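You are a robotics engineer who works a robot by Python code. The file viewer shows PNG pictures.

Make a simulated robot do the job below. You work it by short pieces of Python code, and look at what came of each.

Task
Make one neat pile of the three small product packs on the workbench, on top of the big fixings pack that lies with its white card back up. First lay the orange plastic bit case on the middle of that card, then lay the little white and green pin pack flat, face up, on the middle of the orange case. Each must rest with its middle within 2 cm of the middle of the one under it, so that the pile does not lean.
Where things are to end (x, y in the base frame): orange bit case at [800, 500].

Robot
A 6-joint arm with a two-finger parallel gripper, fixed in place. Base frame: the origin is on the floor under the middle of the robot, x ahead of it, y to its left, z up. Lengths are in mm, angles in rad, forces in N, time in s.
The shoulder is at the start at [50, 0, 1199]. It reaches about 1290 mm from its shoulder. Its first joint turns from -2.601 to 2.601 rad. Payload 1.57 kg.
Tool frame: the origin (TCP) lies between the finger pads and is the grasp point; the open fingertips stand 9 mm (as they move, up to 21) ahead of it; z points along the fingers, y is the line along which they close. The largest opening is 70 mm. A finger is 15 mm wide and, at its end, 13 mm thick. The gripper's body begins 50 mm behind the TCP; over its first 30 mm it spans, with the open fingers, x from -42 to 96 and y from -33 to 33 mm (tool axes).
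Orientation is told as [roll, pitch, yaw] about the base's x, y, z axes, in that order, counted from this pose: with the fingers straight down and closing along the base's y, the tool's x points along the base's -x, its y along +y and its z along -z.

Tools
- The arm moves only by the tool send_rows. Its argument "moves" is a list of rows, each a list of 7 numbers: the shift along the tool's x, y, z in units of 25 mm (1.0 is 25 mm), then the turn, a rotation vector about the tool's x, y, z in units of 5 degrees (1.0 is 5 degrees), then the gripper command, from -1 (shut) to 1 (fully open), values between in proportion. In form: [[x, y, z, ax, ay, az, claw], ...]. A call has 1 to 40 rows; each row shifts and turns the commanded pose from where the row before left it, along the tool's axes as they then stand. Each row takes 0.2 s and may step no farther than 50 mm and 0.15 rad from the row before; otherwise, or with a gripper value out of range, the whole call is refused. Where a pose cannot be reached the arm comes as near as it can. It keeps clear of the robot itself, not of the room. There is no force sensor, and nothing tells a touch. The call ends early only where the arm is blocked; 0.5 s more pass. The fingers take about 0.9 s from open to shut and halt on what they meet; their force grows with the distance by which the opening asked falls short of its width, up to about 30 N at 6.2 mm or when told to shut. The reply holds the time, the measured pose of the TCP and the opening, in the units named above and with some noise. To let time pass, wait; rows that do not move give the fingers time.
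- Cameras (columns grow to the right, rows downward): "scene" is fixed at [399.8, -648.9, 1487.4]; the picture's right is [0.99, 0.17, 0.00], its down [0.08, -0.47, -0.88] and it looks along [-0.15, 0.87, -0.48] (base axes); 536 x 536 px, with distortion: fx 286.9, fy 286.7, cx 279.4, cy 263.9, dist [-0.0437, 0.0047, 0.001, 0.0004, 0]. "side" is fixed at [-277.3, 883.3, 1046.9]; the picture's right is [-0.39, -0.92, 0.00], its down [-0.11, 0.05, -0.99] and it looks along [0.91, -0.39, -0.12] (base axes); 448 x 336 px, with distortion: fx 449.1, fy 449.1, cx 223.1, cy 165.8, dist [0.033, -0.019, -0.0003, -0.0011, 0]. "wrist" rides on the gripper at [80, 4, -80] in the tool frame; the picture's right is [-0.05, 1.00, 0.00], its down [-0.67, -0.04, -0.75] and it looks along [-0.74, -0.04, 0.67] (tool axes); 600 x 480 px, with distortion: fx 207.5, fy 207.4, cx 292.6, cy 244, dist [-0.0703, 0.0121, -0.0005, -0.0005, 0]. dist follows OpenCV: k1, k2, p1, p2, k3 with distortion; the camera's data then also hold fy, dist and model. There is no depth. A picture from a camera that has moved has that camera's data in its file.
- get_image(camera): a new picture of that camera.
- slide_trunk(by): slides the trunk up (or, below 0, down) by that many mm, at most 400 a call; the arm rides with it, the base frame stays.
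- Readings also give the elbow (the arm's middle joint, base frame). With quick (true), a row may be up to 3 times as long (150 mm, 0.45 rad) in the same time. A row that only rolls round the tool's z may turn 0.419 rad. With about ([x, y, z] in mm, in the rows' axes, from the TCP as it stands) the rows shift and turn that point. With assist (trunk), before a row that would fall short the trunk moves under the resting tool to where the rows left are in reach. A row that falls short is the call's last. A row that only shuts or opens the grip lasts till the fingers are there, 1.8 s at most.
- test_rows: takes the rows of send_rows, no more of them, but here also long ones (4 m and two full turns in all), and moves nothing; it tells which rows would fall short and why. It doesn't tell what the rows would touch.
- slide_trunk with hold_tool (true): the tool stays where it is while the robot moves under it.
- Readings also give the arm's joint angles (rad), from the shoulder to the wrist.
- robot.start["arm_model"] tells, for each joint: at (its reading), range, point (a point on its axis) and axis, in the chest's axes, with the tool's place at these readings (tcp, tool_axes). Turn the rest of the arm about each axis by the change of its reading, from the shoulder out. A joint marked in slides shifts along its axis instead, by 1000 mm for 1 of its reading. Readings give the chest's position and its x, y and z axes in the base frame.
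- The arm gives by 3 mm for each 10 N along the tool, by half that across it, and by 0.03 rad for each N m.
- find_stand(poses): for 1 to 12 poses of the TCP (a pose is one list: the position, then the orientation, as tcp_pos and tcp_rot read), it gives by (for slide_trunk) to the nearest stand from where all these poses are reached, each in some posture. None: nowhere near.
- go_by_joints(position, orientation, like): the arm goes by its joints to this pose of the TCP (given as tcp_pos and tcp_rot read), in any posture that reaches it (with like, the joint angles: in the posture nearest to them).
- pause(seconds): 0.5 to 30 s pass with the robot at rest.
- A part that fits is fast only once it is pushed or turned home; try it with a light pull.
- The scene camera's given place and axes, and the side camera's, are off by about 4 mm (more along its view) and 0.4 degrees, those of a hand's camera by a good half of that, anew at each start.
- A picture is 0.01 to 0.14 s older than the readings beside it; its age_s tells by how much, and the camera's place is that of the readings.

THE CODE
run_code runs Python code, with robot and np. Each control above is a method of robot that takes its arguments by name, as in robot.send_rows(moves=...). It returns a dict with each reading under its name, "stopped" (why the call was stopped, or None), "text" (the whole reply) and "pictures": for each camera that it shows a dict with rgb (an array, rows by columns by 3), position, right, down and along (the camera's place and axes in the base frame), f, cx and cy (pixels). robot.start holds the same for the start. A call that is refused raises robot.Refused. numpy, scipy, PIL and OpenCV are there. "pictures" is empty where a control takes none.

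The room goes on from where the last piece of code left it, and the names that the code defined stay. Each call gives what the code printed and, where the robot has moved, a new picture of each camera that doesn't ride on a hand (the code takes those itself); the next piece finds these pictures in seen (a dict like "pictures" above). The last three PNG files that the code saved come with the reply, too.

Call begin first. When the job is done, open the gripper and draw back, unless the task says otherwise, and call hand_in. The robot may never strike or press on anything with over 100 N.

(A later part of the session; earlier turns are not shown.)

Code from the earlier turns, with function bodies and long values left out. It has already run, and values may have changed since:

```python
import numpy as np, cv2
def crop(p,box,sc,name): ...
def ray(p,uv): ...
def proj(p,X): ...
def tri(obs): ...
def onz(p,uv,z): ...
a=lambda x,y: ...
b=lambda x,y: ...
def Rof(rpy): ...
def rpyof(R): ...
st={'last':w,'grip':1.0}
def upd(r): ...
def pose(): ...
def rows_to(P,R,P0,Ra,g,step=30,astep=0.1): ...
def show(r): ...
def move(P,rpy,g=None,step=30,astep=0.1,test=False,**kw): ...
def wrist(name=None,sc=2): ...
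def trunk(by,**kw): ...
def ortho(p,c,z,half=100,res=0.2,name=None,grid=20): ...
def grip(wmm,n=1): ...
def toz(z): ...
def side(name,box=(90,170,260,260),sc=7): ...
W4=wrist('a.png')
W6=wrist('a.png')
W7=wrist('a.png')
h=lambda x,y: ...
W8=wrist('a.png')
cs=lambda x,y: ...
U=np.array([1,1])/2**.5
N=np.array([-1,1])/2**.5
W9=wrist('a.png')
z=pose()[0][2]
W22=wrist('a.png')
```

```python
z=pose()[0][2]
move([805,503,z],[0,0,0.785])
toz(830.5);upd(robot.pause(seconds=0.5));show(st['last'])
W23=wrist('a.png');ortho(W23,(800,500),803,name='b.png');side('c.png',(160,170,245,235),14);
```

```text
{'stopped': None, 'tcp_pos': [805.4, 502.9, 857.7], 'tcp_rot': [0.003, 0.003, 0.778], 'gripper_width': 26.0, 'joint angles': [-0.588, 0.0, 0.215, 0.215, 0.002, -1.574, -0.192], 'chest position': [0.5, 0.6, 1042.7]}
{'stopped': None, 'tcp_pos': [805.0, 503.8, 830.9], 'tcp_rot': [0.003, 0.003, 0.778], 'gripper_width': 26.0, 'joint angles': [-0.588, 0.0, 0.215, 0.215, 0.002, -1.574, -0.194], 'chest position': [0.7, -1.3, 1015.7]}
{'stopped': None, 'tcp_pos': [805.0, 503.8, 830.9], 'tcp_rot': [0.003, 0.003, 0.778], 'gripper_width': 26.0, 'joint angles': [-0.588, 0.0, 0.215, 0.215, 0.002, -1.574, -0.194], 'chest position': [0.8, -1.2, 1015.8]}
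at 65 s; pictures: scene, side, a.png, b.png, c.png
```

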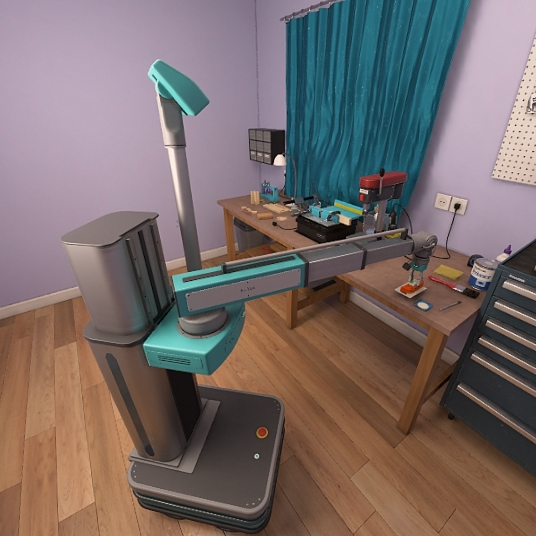

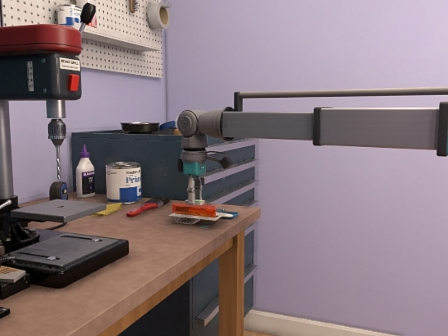

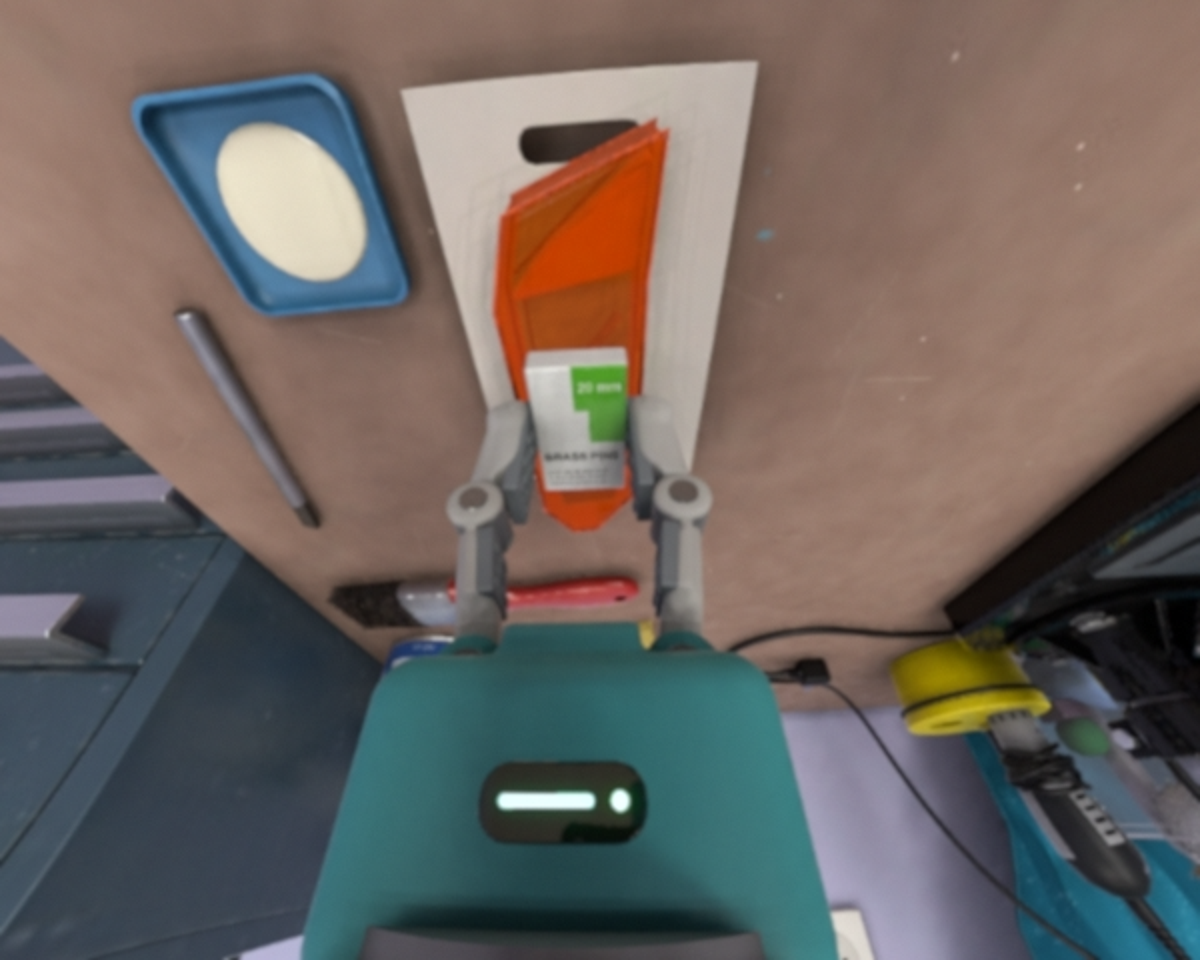

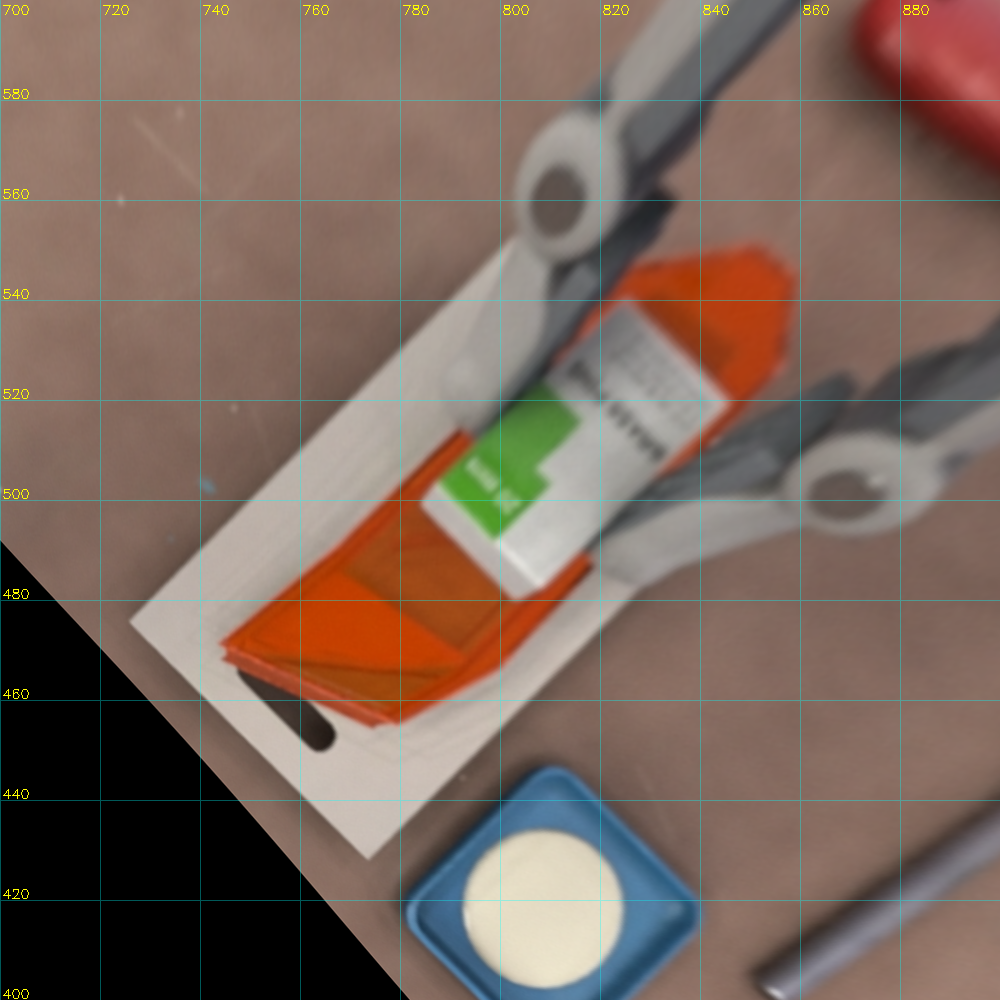

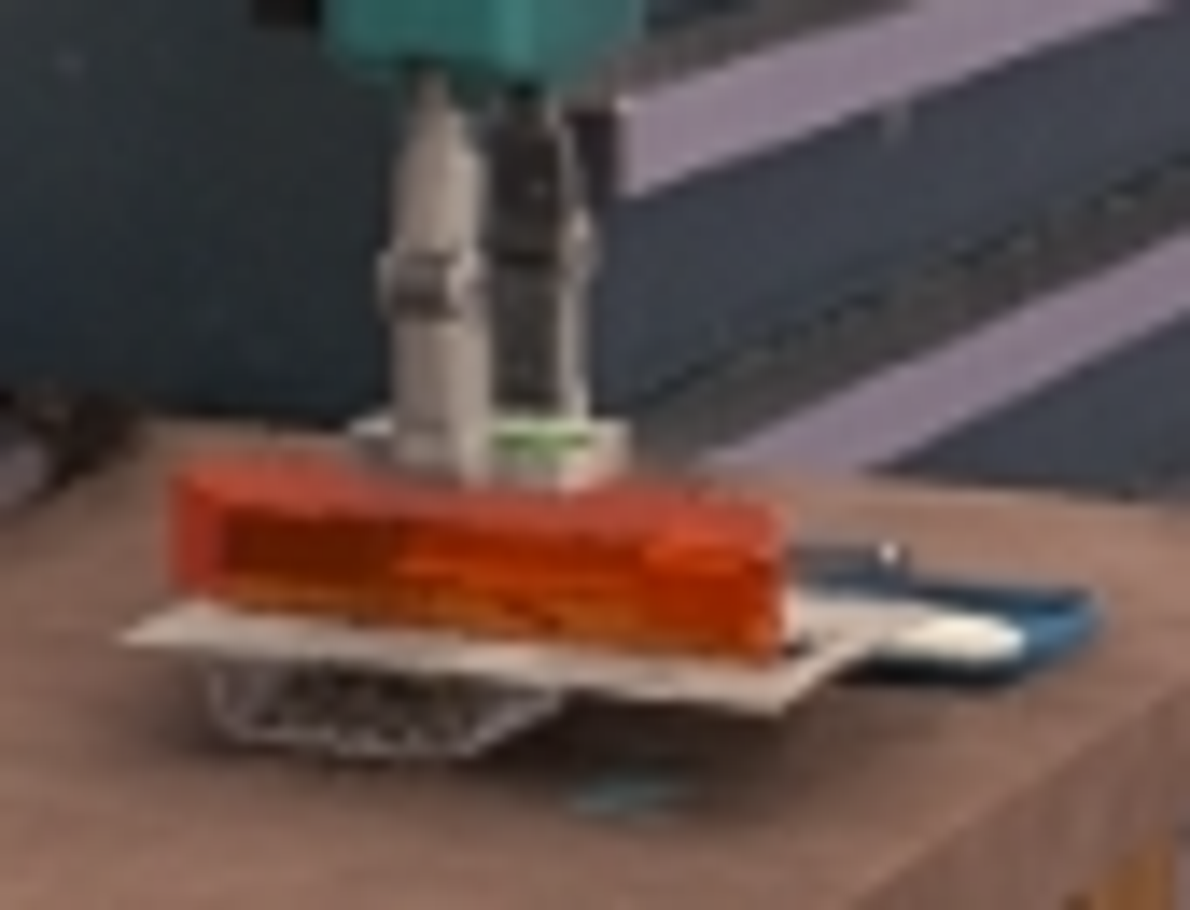

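```python
trunk(-5.5);upd(robot.pause(seconds=0.5));show(st['last'])
W24=wrist('a.png');side('c.png',(160,170,245,235),14);
```

```text
{'stopped': None, 'tcp_pos': [805.3, 503.5, 826.2], 'tcp_rot': [0.002, 0.003, 0.778], 'gripper_width': 26.0, 'joint angles': [-0.588, 0.0, 0.215, 0.215, 0.002, -1.576, -0.192], 'chest position': [0.5, 0.6, 1011.2]}
{'stopped': None, 'tcp_pos': [805.3, 503.5, 826.2], 'tcp_rot': [0.002, 0.003, 0.778], 'gripper_width': 26.0, 'joint angles': [-0.588, 0.0, 0.215, 0.215, 0.002, -1.574, -0.192], 'chest position': [0.5, 0.6, 1011.2]}
at 67 s; pictures: scene, side, a.png, c.png
```

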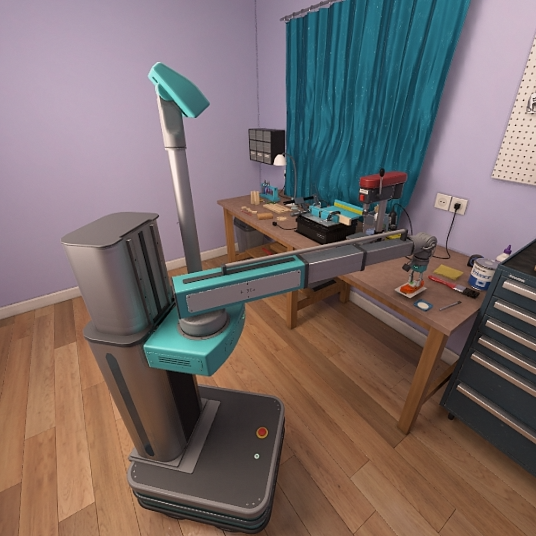

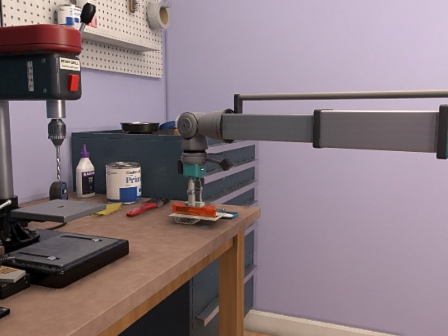

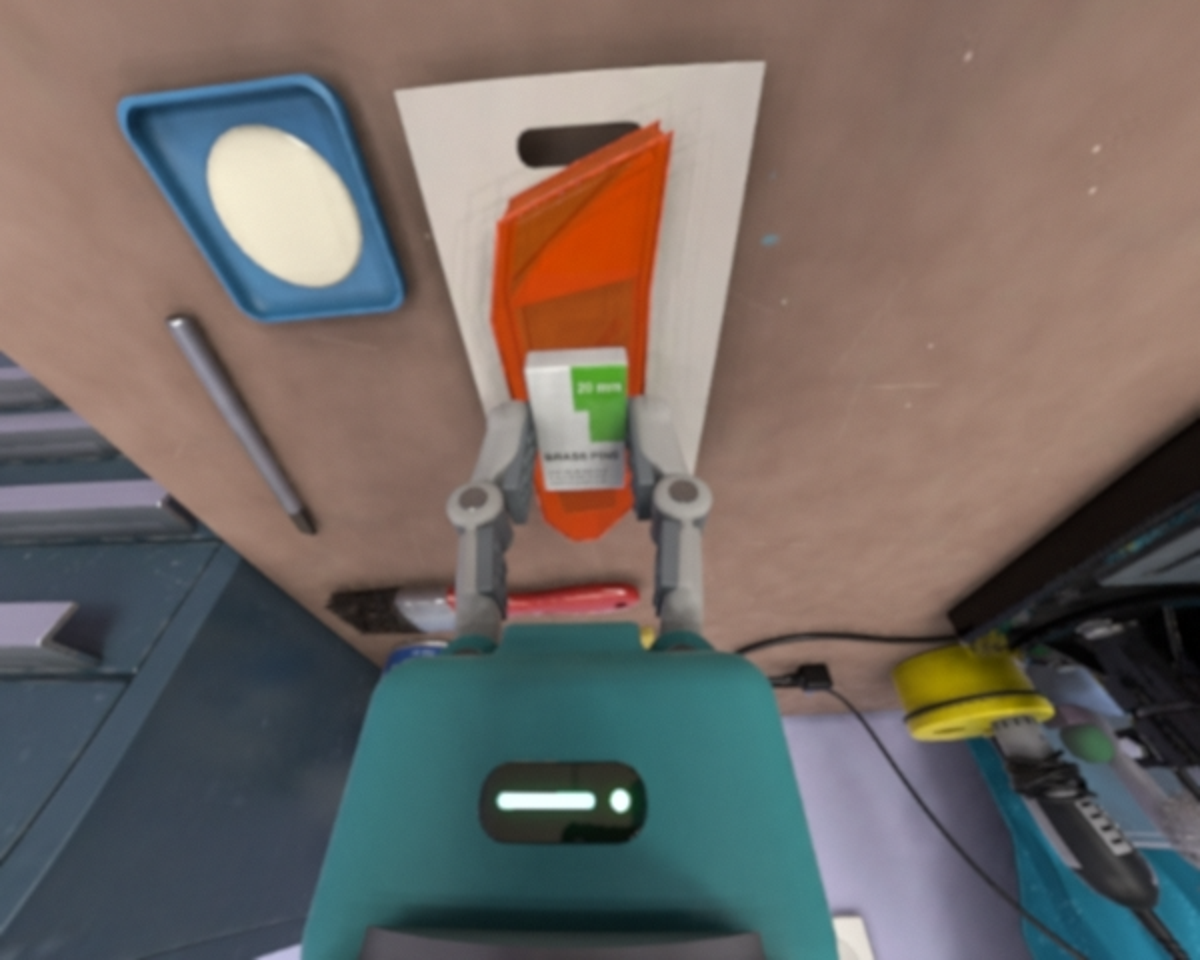

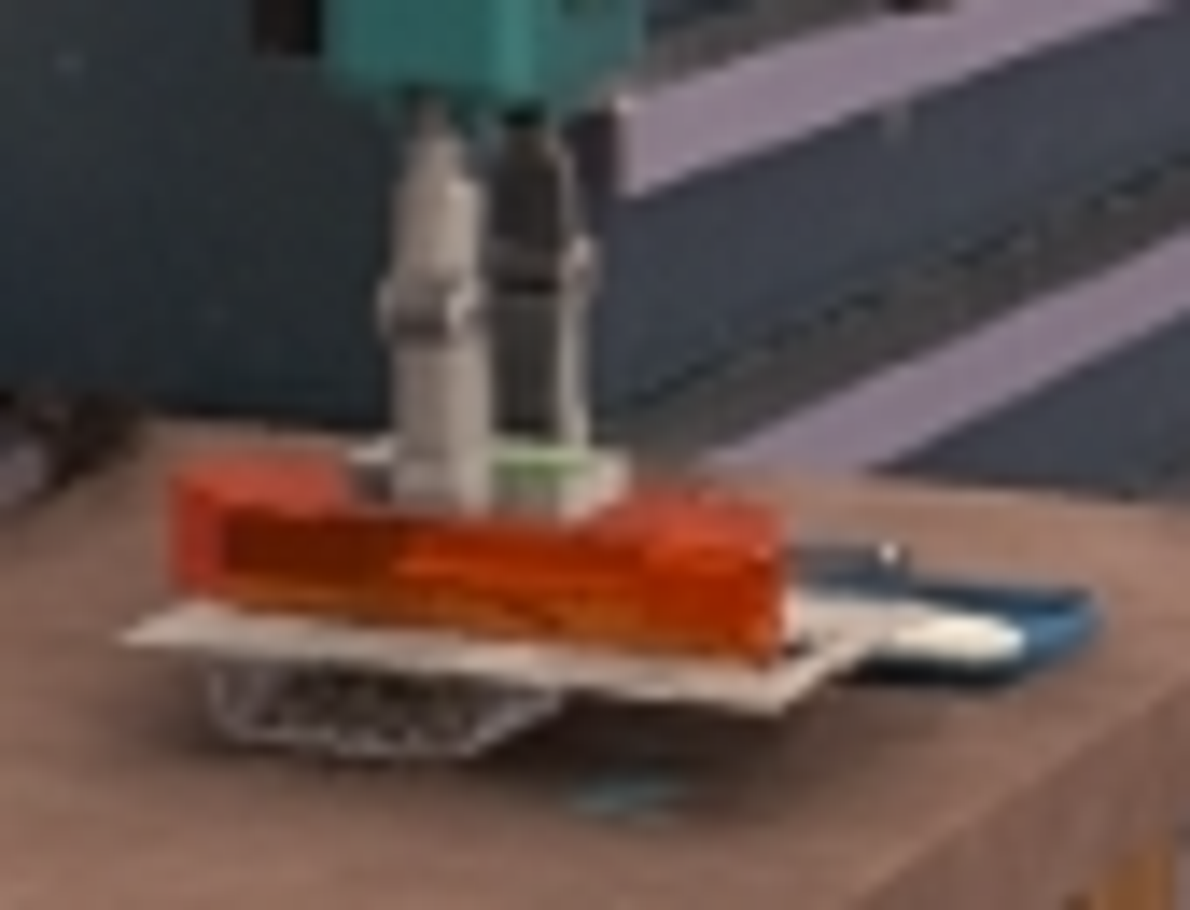

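```python
trunk(-0.8);upd(robot.pause(seconds=0.5))
grip(30,2);grip(40);grip(55,2)
upd(robot.pause(seconds=0.5))
W25=wrist()
trunk(20);trunk(40);upd(robot.pause(seconds=1));show(st['last'])
W26=wrist('a.png');ortho(W26,(800,500),803,name='b.png');side('c.png',(160,170,245,235),14);
```

```text
{'stopped': None, 'tcp_pos': [805.2, 503.4, 825.9], 'tcp_rot': [0.002, 0.003, 0.778], 'gripper_width': 26.0, 'joint angles': [-0.588, 0.0, 0.215, 0.215, 0.0, -1.574, -0.192], 'chest position': [-0.1, 0.8, 1011.0]}
{'stopped': None, 'tcp_pos': [805.3, 504.1, 823.4], 'tcp_rot': [0.009, 0.0, 0.779], 'gripper_width': 30.6, 'joint angles': [-0.586, 0.0, 0.215, 0.215, 0.009, -1.571, -0.194], 'chest position': [-0.0, -1.0, 1010.1]}
{'stopped': None, 'tcp_pos': [805.4, 504.1, 823.4], 'tcp_rot': [0.009, 0.0, 0.779], 'gripper_width': 40.1, 'joint angles': [-0.586, 0.0, 0.215, 0.215, 0.009, -1.573, -0.194], 'chest position': [-0.0, -1.0, 1010.1]}
{'stopped': None, 'tcp_pos': [805.5, 504.2, 823.4], 'tcp_rot': [0.009, 0.0, 0.779], 'gripper_width': 55.0, 'joint angles': [-0.586, 0.0, 0.215, 0.215, 0.009, -1.573, -0.194], 'chest position': [-0.0, -1.0, 1010.1]}
{'stopped': None, 'tcp_pos': [805.3, 503.2, 844.2], 'tcp_rot': [0.009, 0.0, 0.779], 'gripper_width': 55.0, 'joint angles': [-0.586, 0.0, 0.213, 0.213, 0.009, -1.573, -0.194], 'chest position': [-0.2, 0.5, 1030.4]}
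{'stopped': None, 'tcp_pos': [805.2, 503.6, 883.9], 'tcp_rot': [0.009, 0.0, 0.779], 'gripper_width': 55.0, 'joint angles': [-0.586, 0.0, 0.215, 0.215, 0.009, -1.573, -0.194], 'chest position': [-0.0, -0.4, 1068.9]}
{'stopped': None, 'tcp_pos': [805.2, 503.6, 884.0], 'tcp_rot': [0.009, 0.0, 0.779], 'gripper_width': 55.0, 'joint angles': [-0.586, 0.0, 0.215, 0.215, 0.009, -1.573, -0.194], 'chest position': [-0.1, -0.4, 1068.8]}
at 74 s; pictures: scene, side, a.png, b.png, c.png
```

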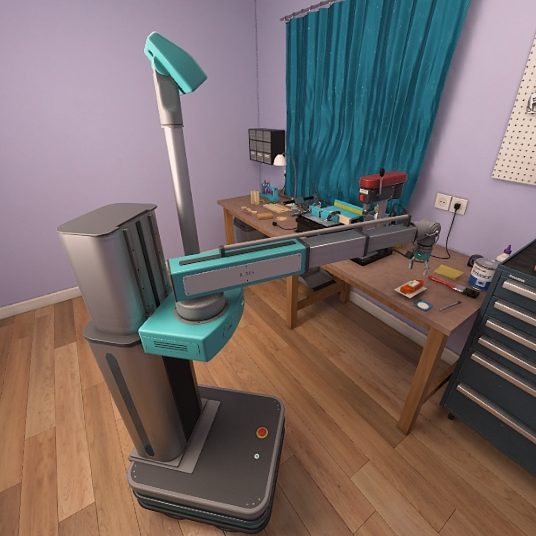

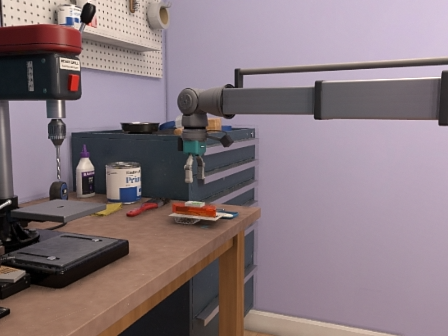

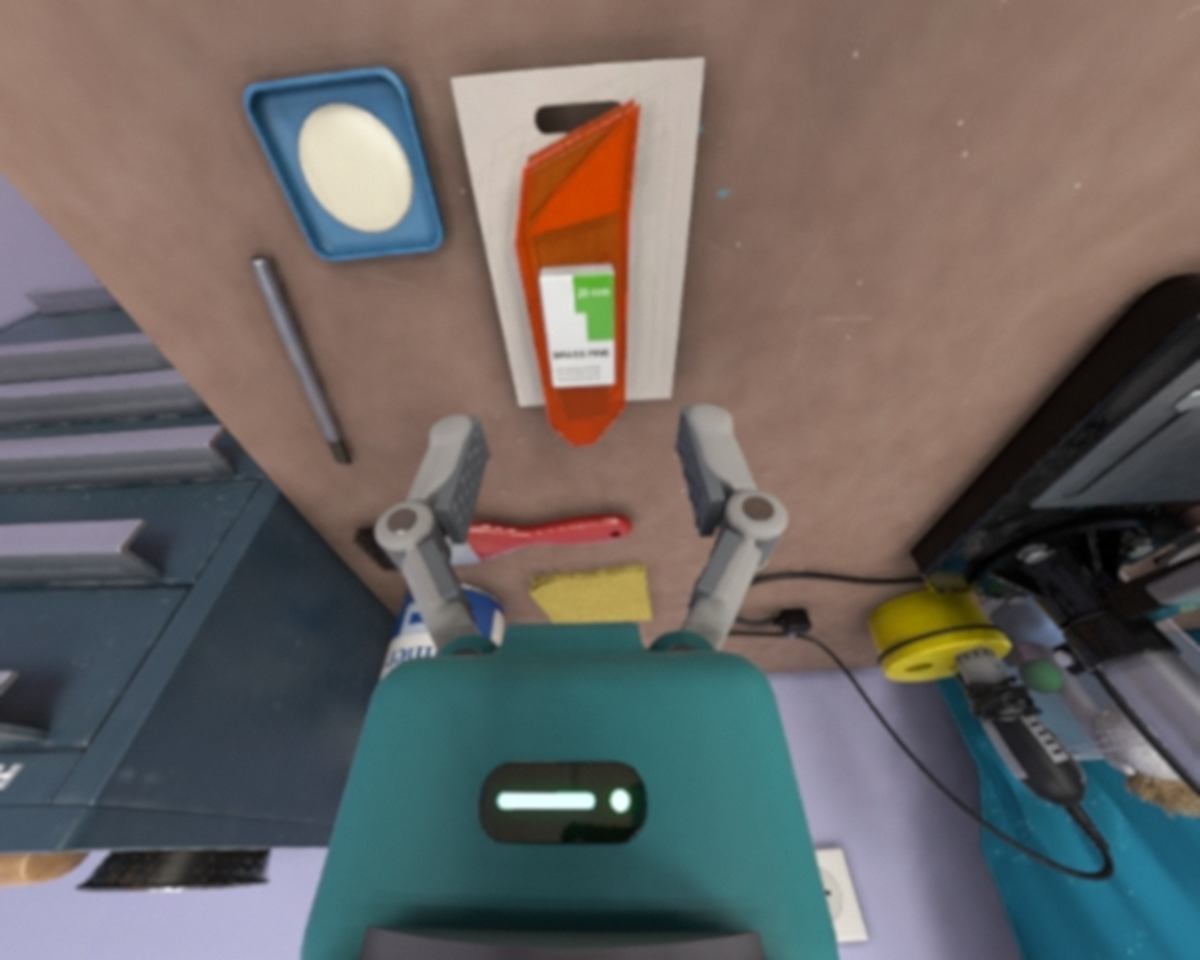

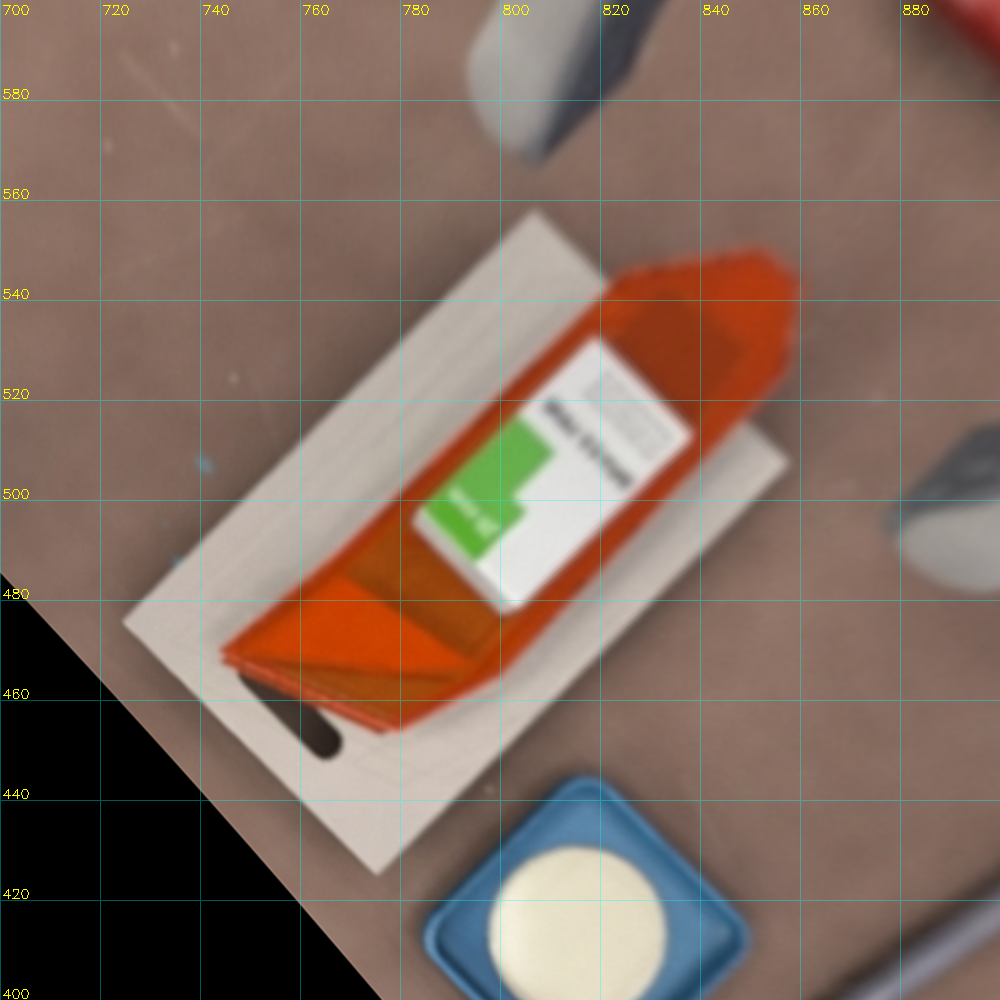

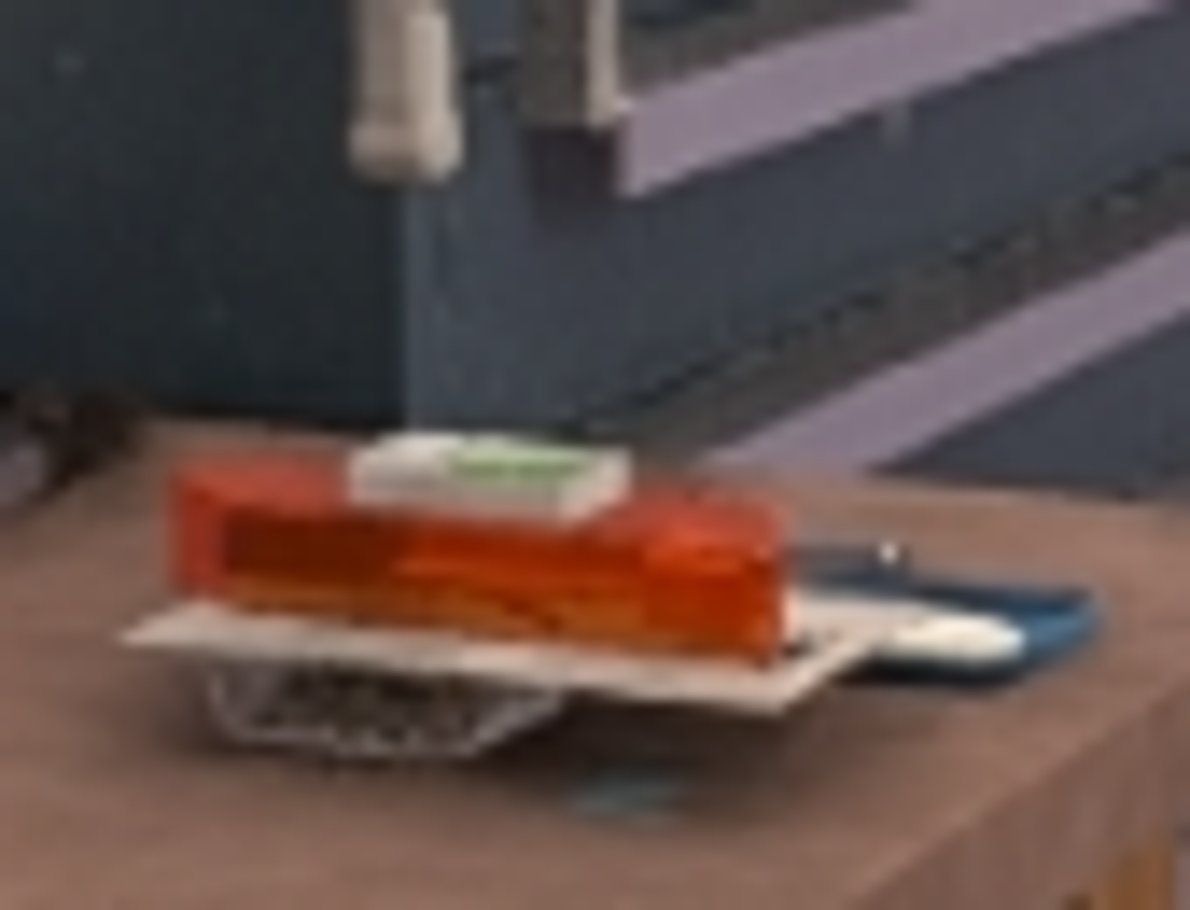

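```python
card=np.array([onz(W26,h(*q),782) for q in [(451,78),(704,58),(672,398),(518,407)]])[:,:2]
case=np.array([onz(W26,h(*q),803) for q in [(639,107),(526,166),(516,245),(550,422),(575,445),(592,445),(625,405),(628,240)]])[:,:2]
pin=np.array([onz(W26,h(*q),812) for q in [(540,275),(614,273),(614,384),(554,387)]])[:,:2]
u=case@U;n=case@N;cc=U*(u.min()+u.max())/2+N*(n.min()+n.max())/2
print('card',card.mean(0),'case',cc,'pin',pin.mean(0),np.linalg.norm(cc-card.mean(0)),np.linalg.norm(cc-pin.mean(0)),np.linalg.norm(cc-[800,500]))
grip(70)
toz(1000)
move([560,380,pose()[0][2]],[0,0,0.7])
upd(robot.pause(seconds=5))
wrist('a.png');side('c.png',(160,170,245,235),14)
crop(robot.get_image(camera='scene')['pictures']['scene'],(330,200,520,350),6,'b.png')
```

```text
card [796.85 497.15] case [806.79 502.33] pin [807.54 502.6 ] 11.2132280136031 0.7883154567227609 7.182325003735448
{'stopped': None, 'tcp_pos': [805.5, 503.2, 884.0], 'tcp_rot': [0.009, 0.0, 0.779], 'gripper_width': 69.8, 'joint angles': [-0.586, 0.0, 0.215, 0.215, 0.009, -1.573, -0.195], 'chest position': [-0.1, -0.4, 1068.8]}
{'stopped': None, 'tcp_pos': [804.6, 504.4, 1000.9], 'tcp_rot': [0.009, 0.0, 0.779], 'gripper_width': 69.8, 'joint angles': [-0.586, 0.0, 0.215, 0.215, 0.009, -1.573, -0.194], 'chest position': [0.4, 0.1, 1187.1]}
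{'stopped': None, 'tcp_pos': [561.3, 378.7, 1000.4], 'tcp_rot': [-0.004, 0.005, 0.705], 'gripper_width': 69.8, 'joint angles': [-0.641, 0.0, 0.079, 0.079, -0.005, -1.574, -0.065], 'chest position': [0.7, 0.2, 1185.0]}
at 84 s; pictures: scene, side, a.png, c.png, b.png
```

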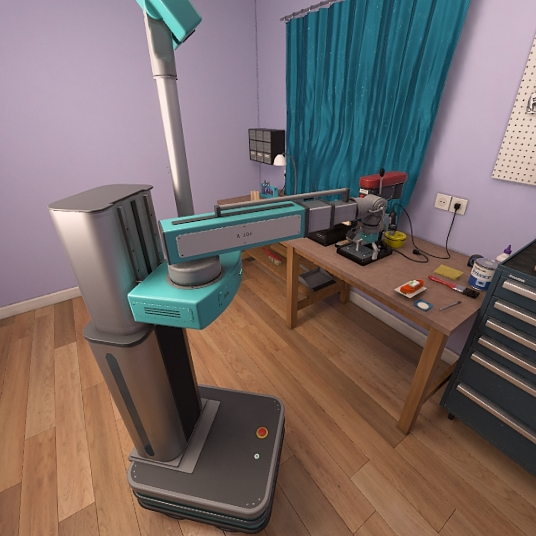

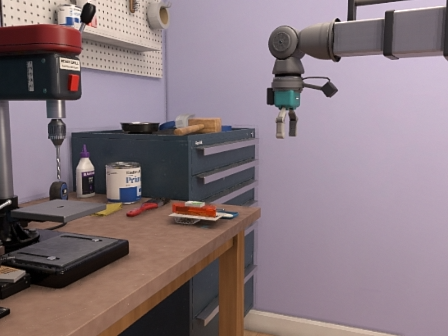

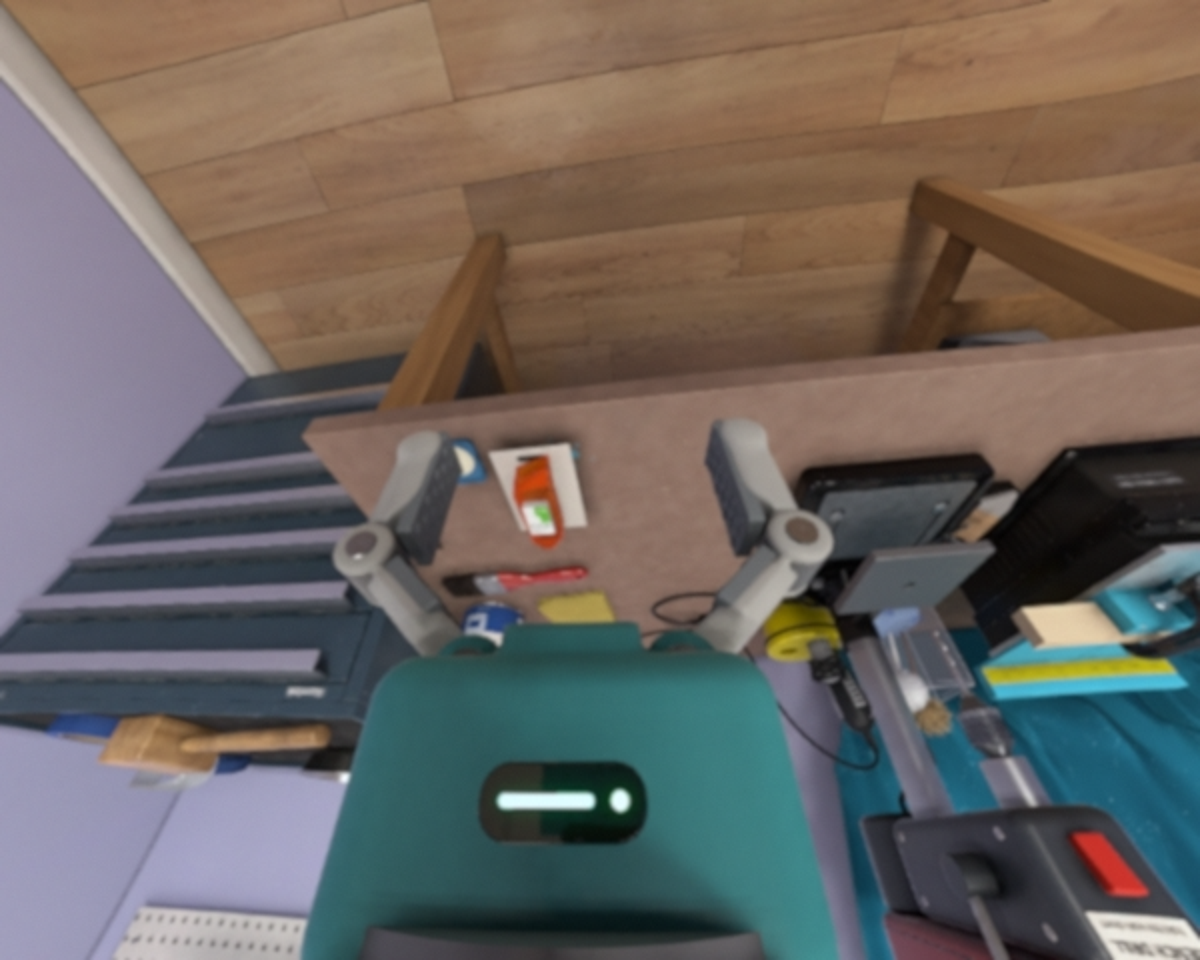

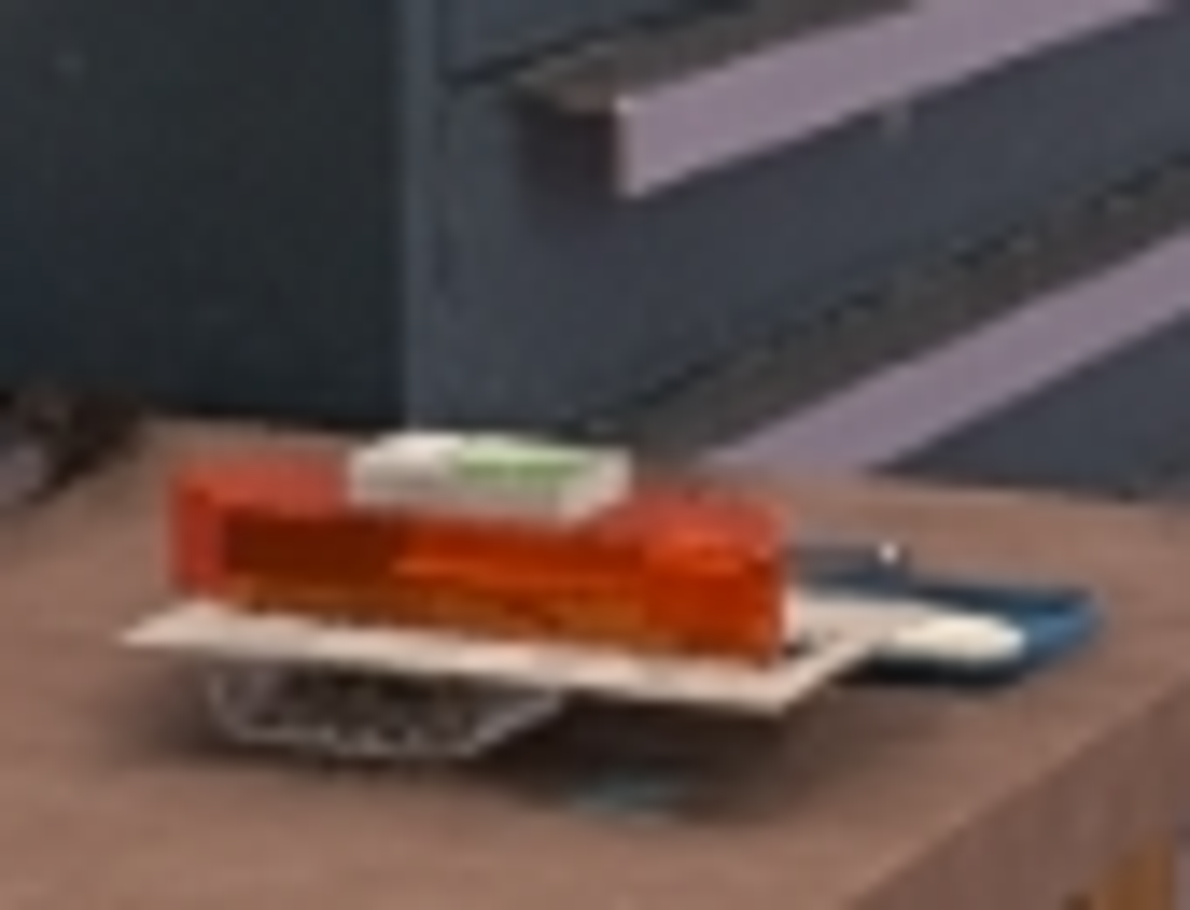

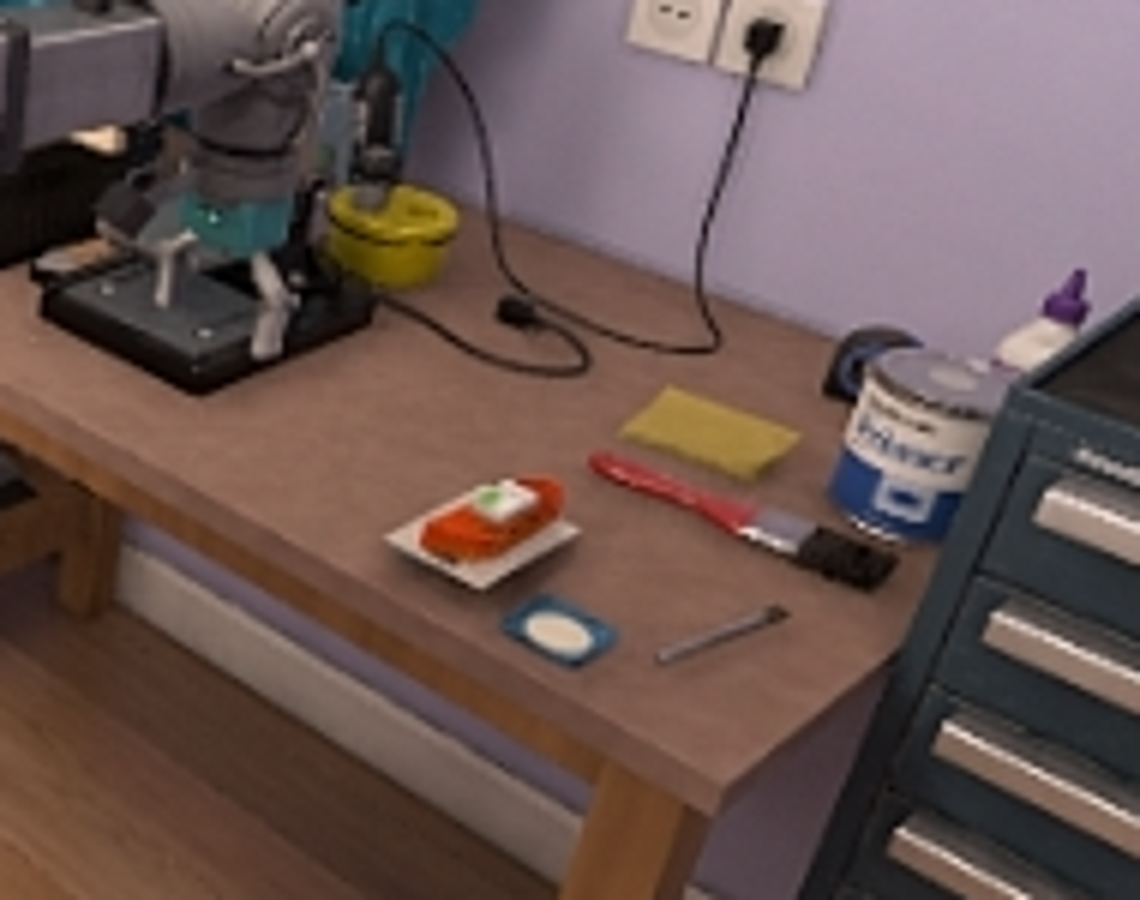

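Request:
hand_in()

```text
Handed in.
```

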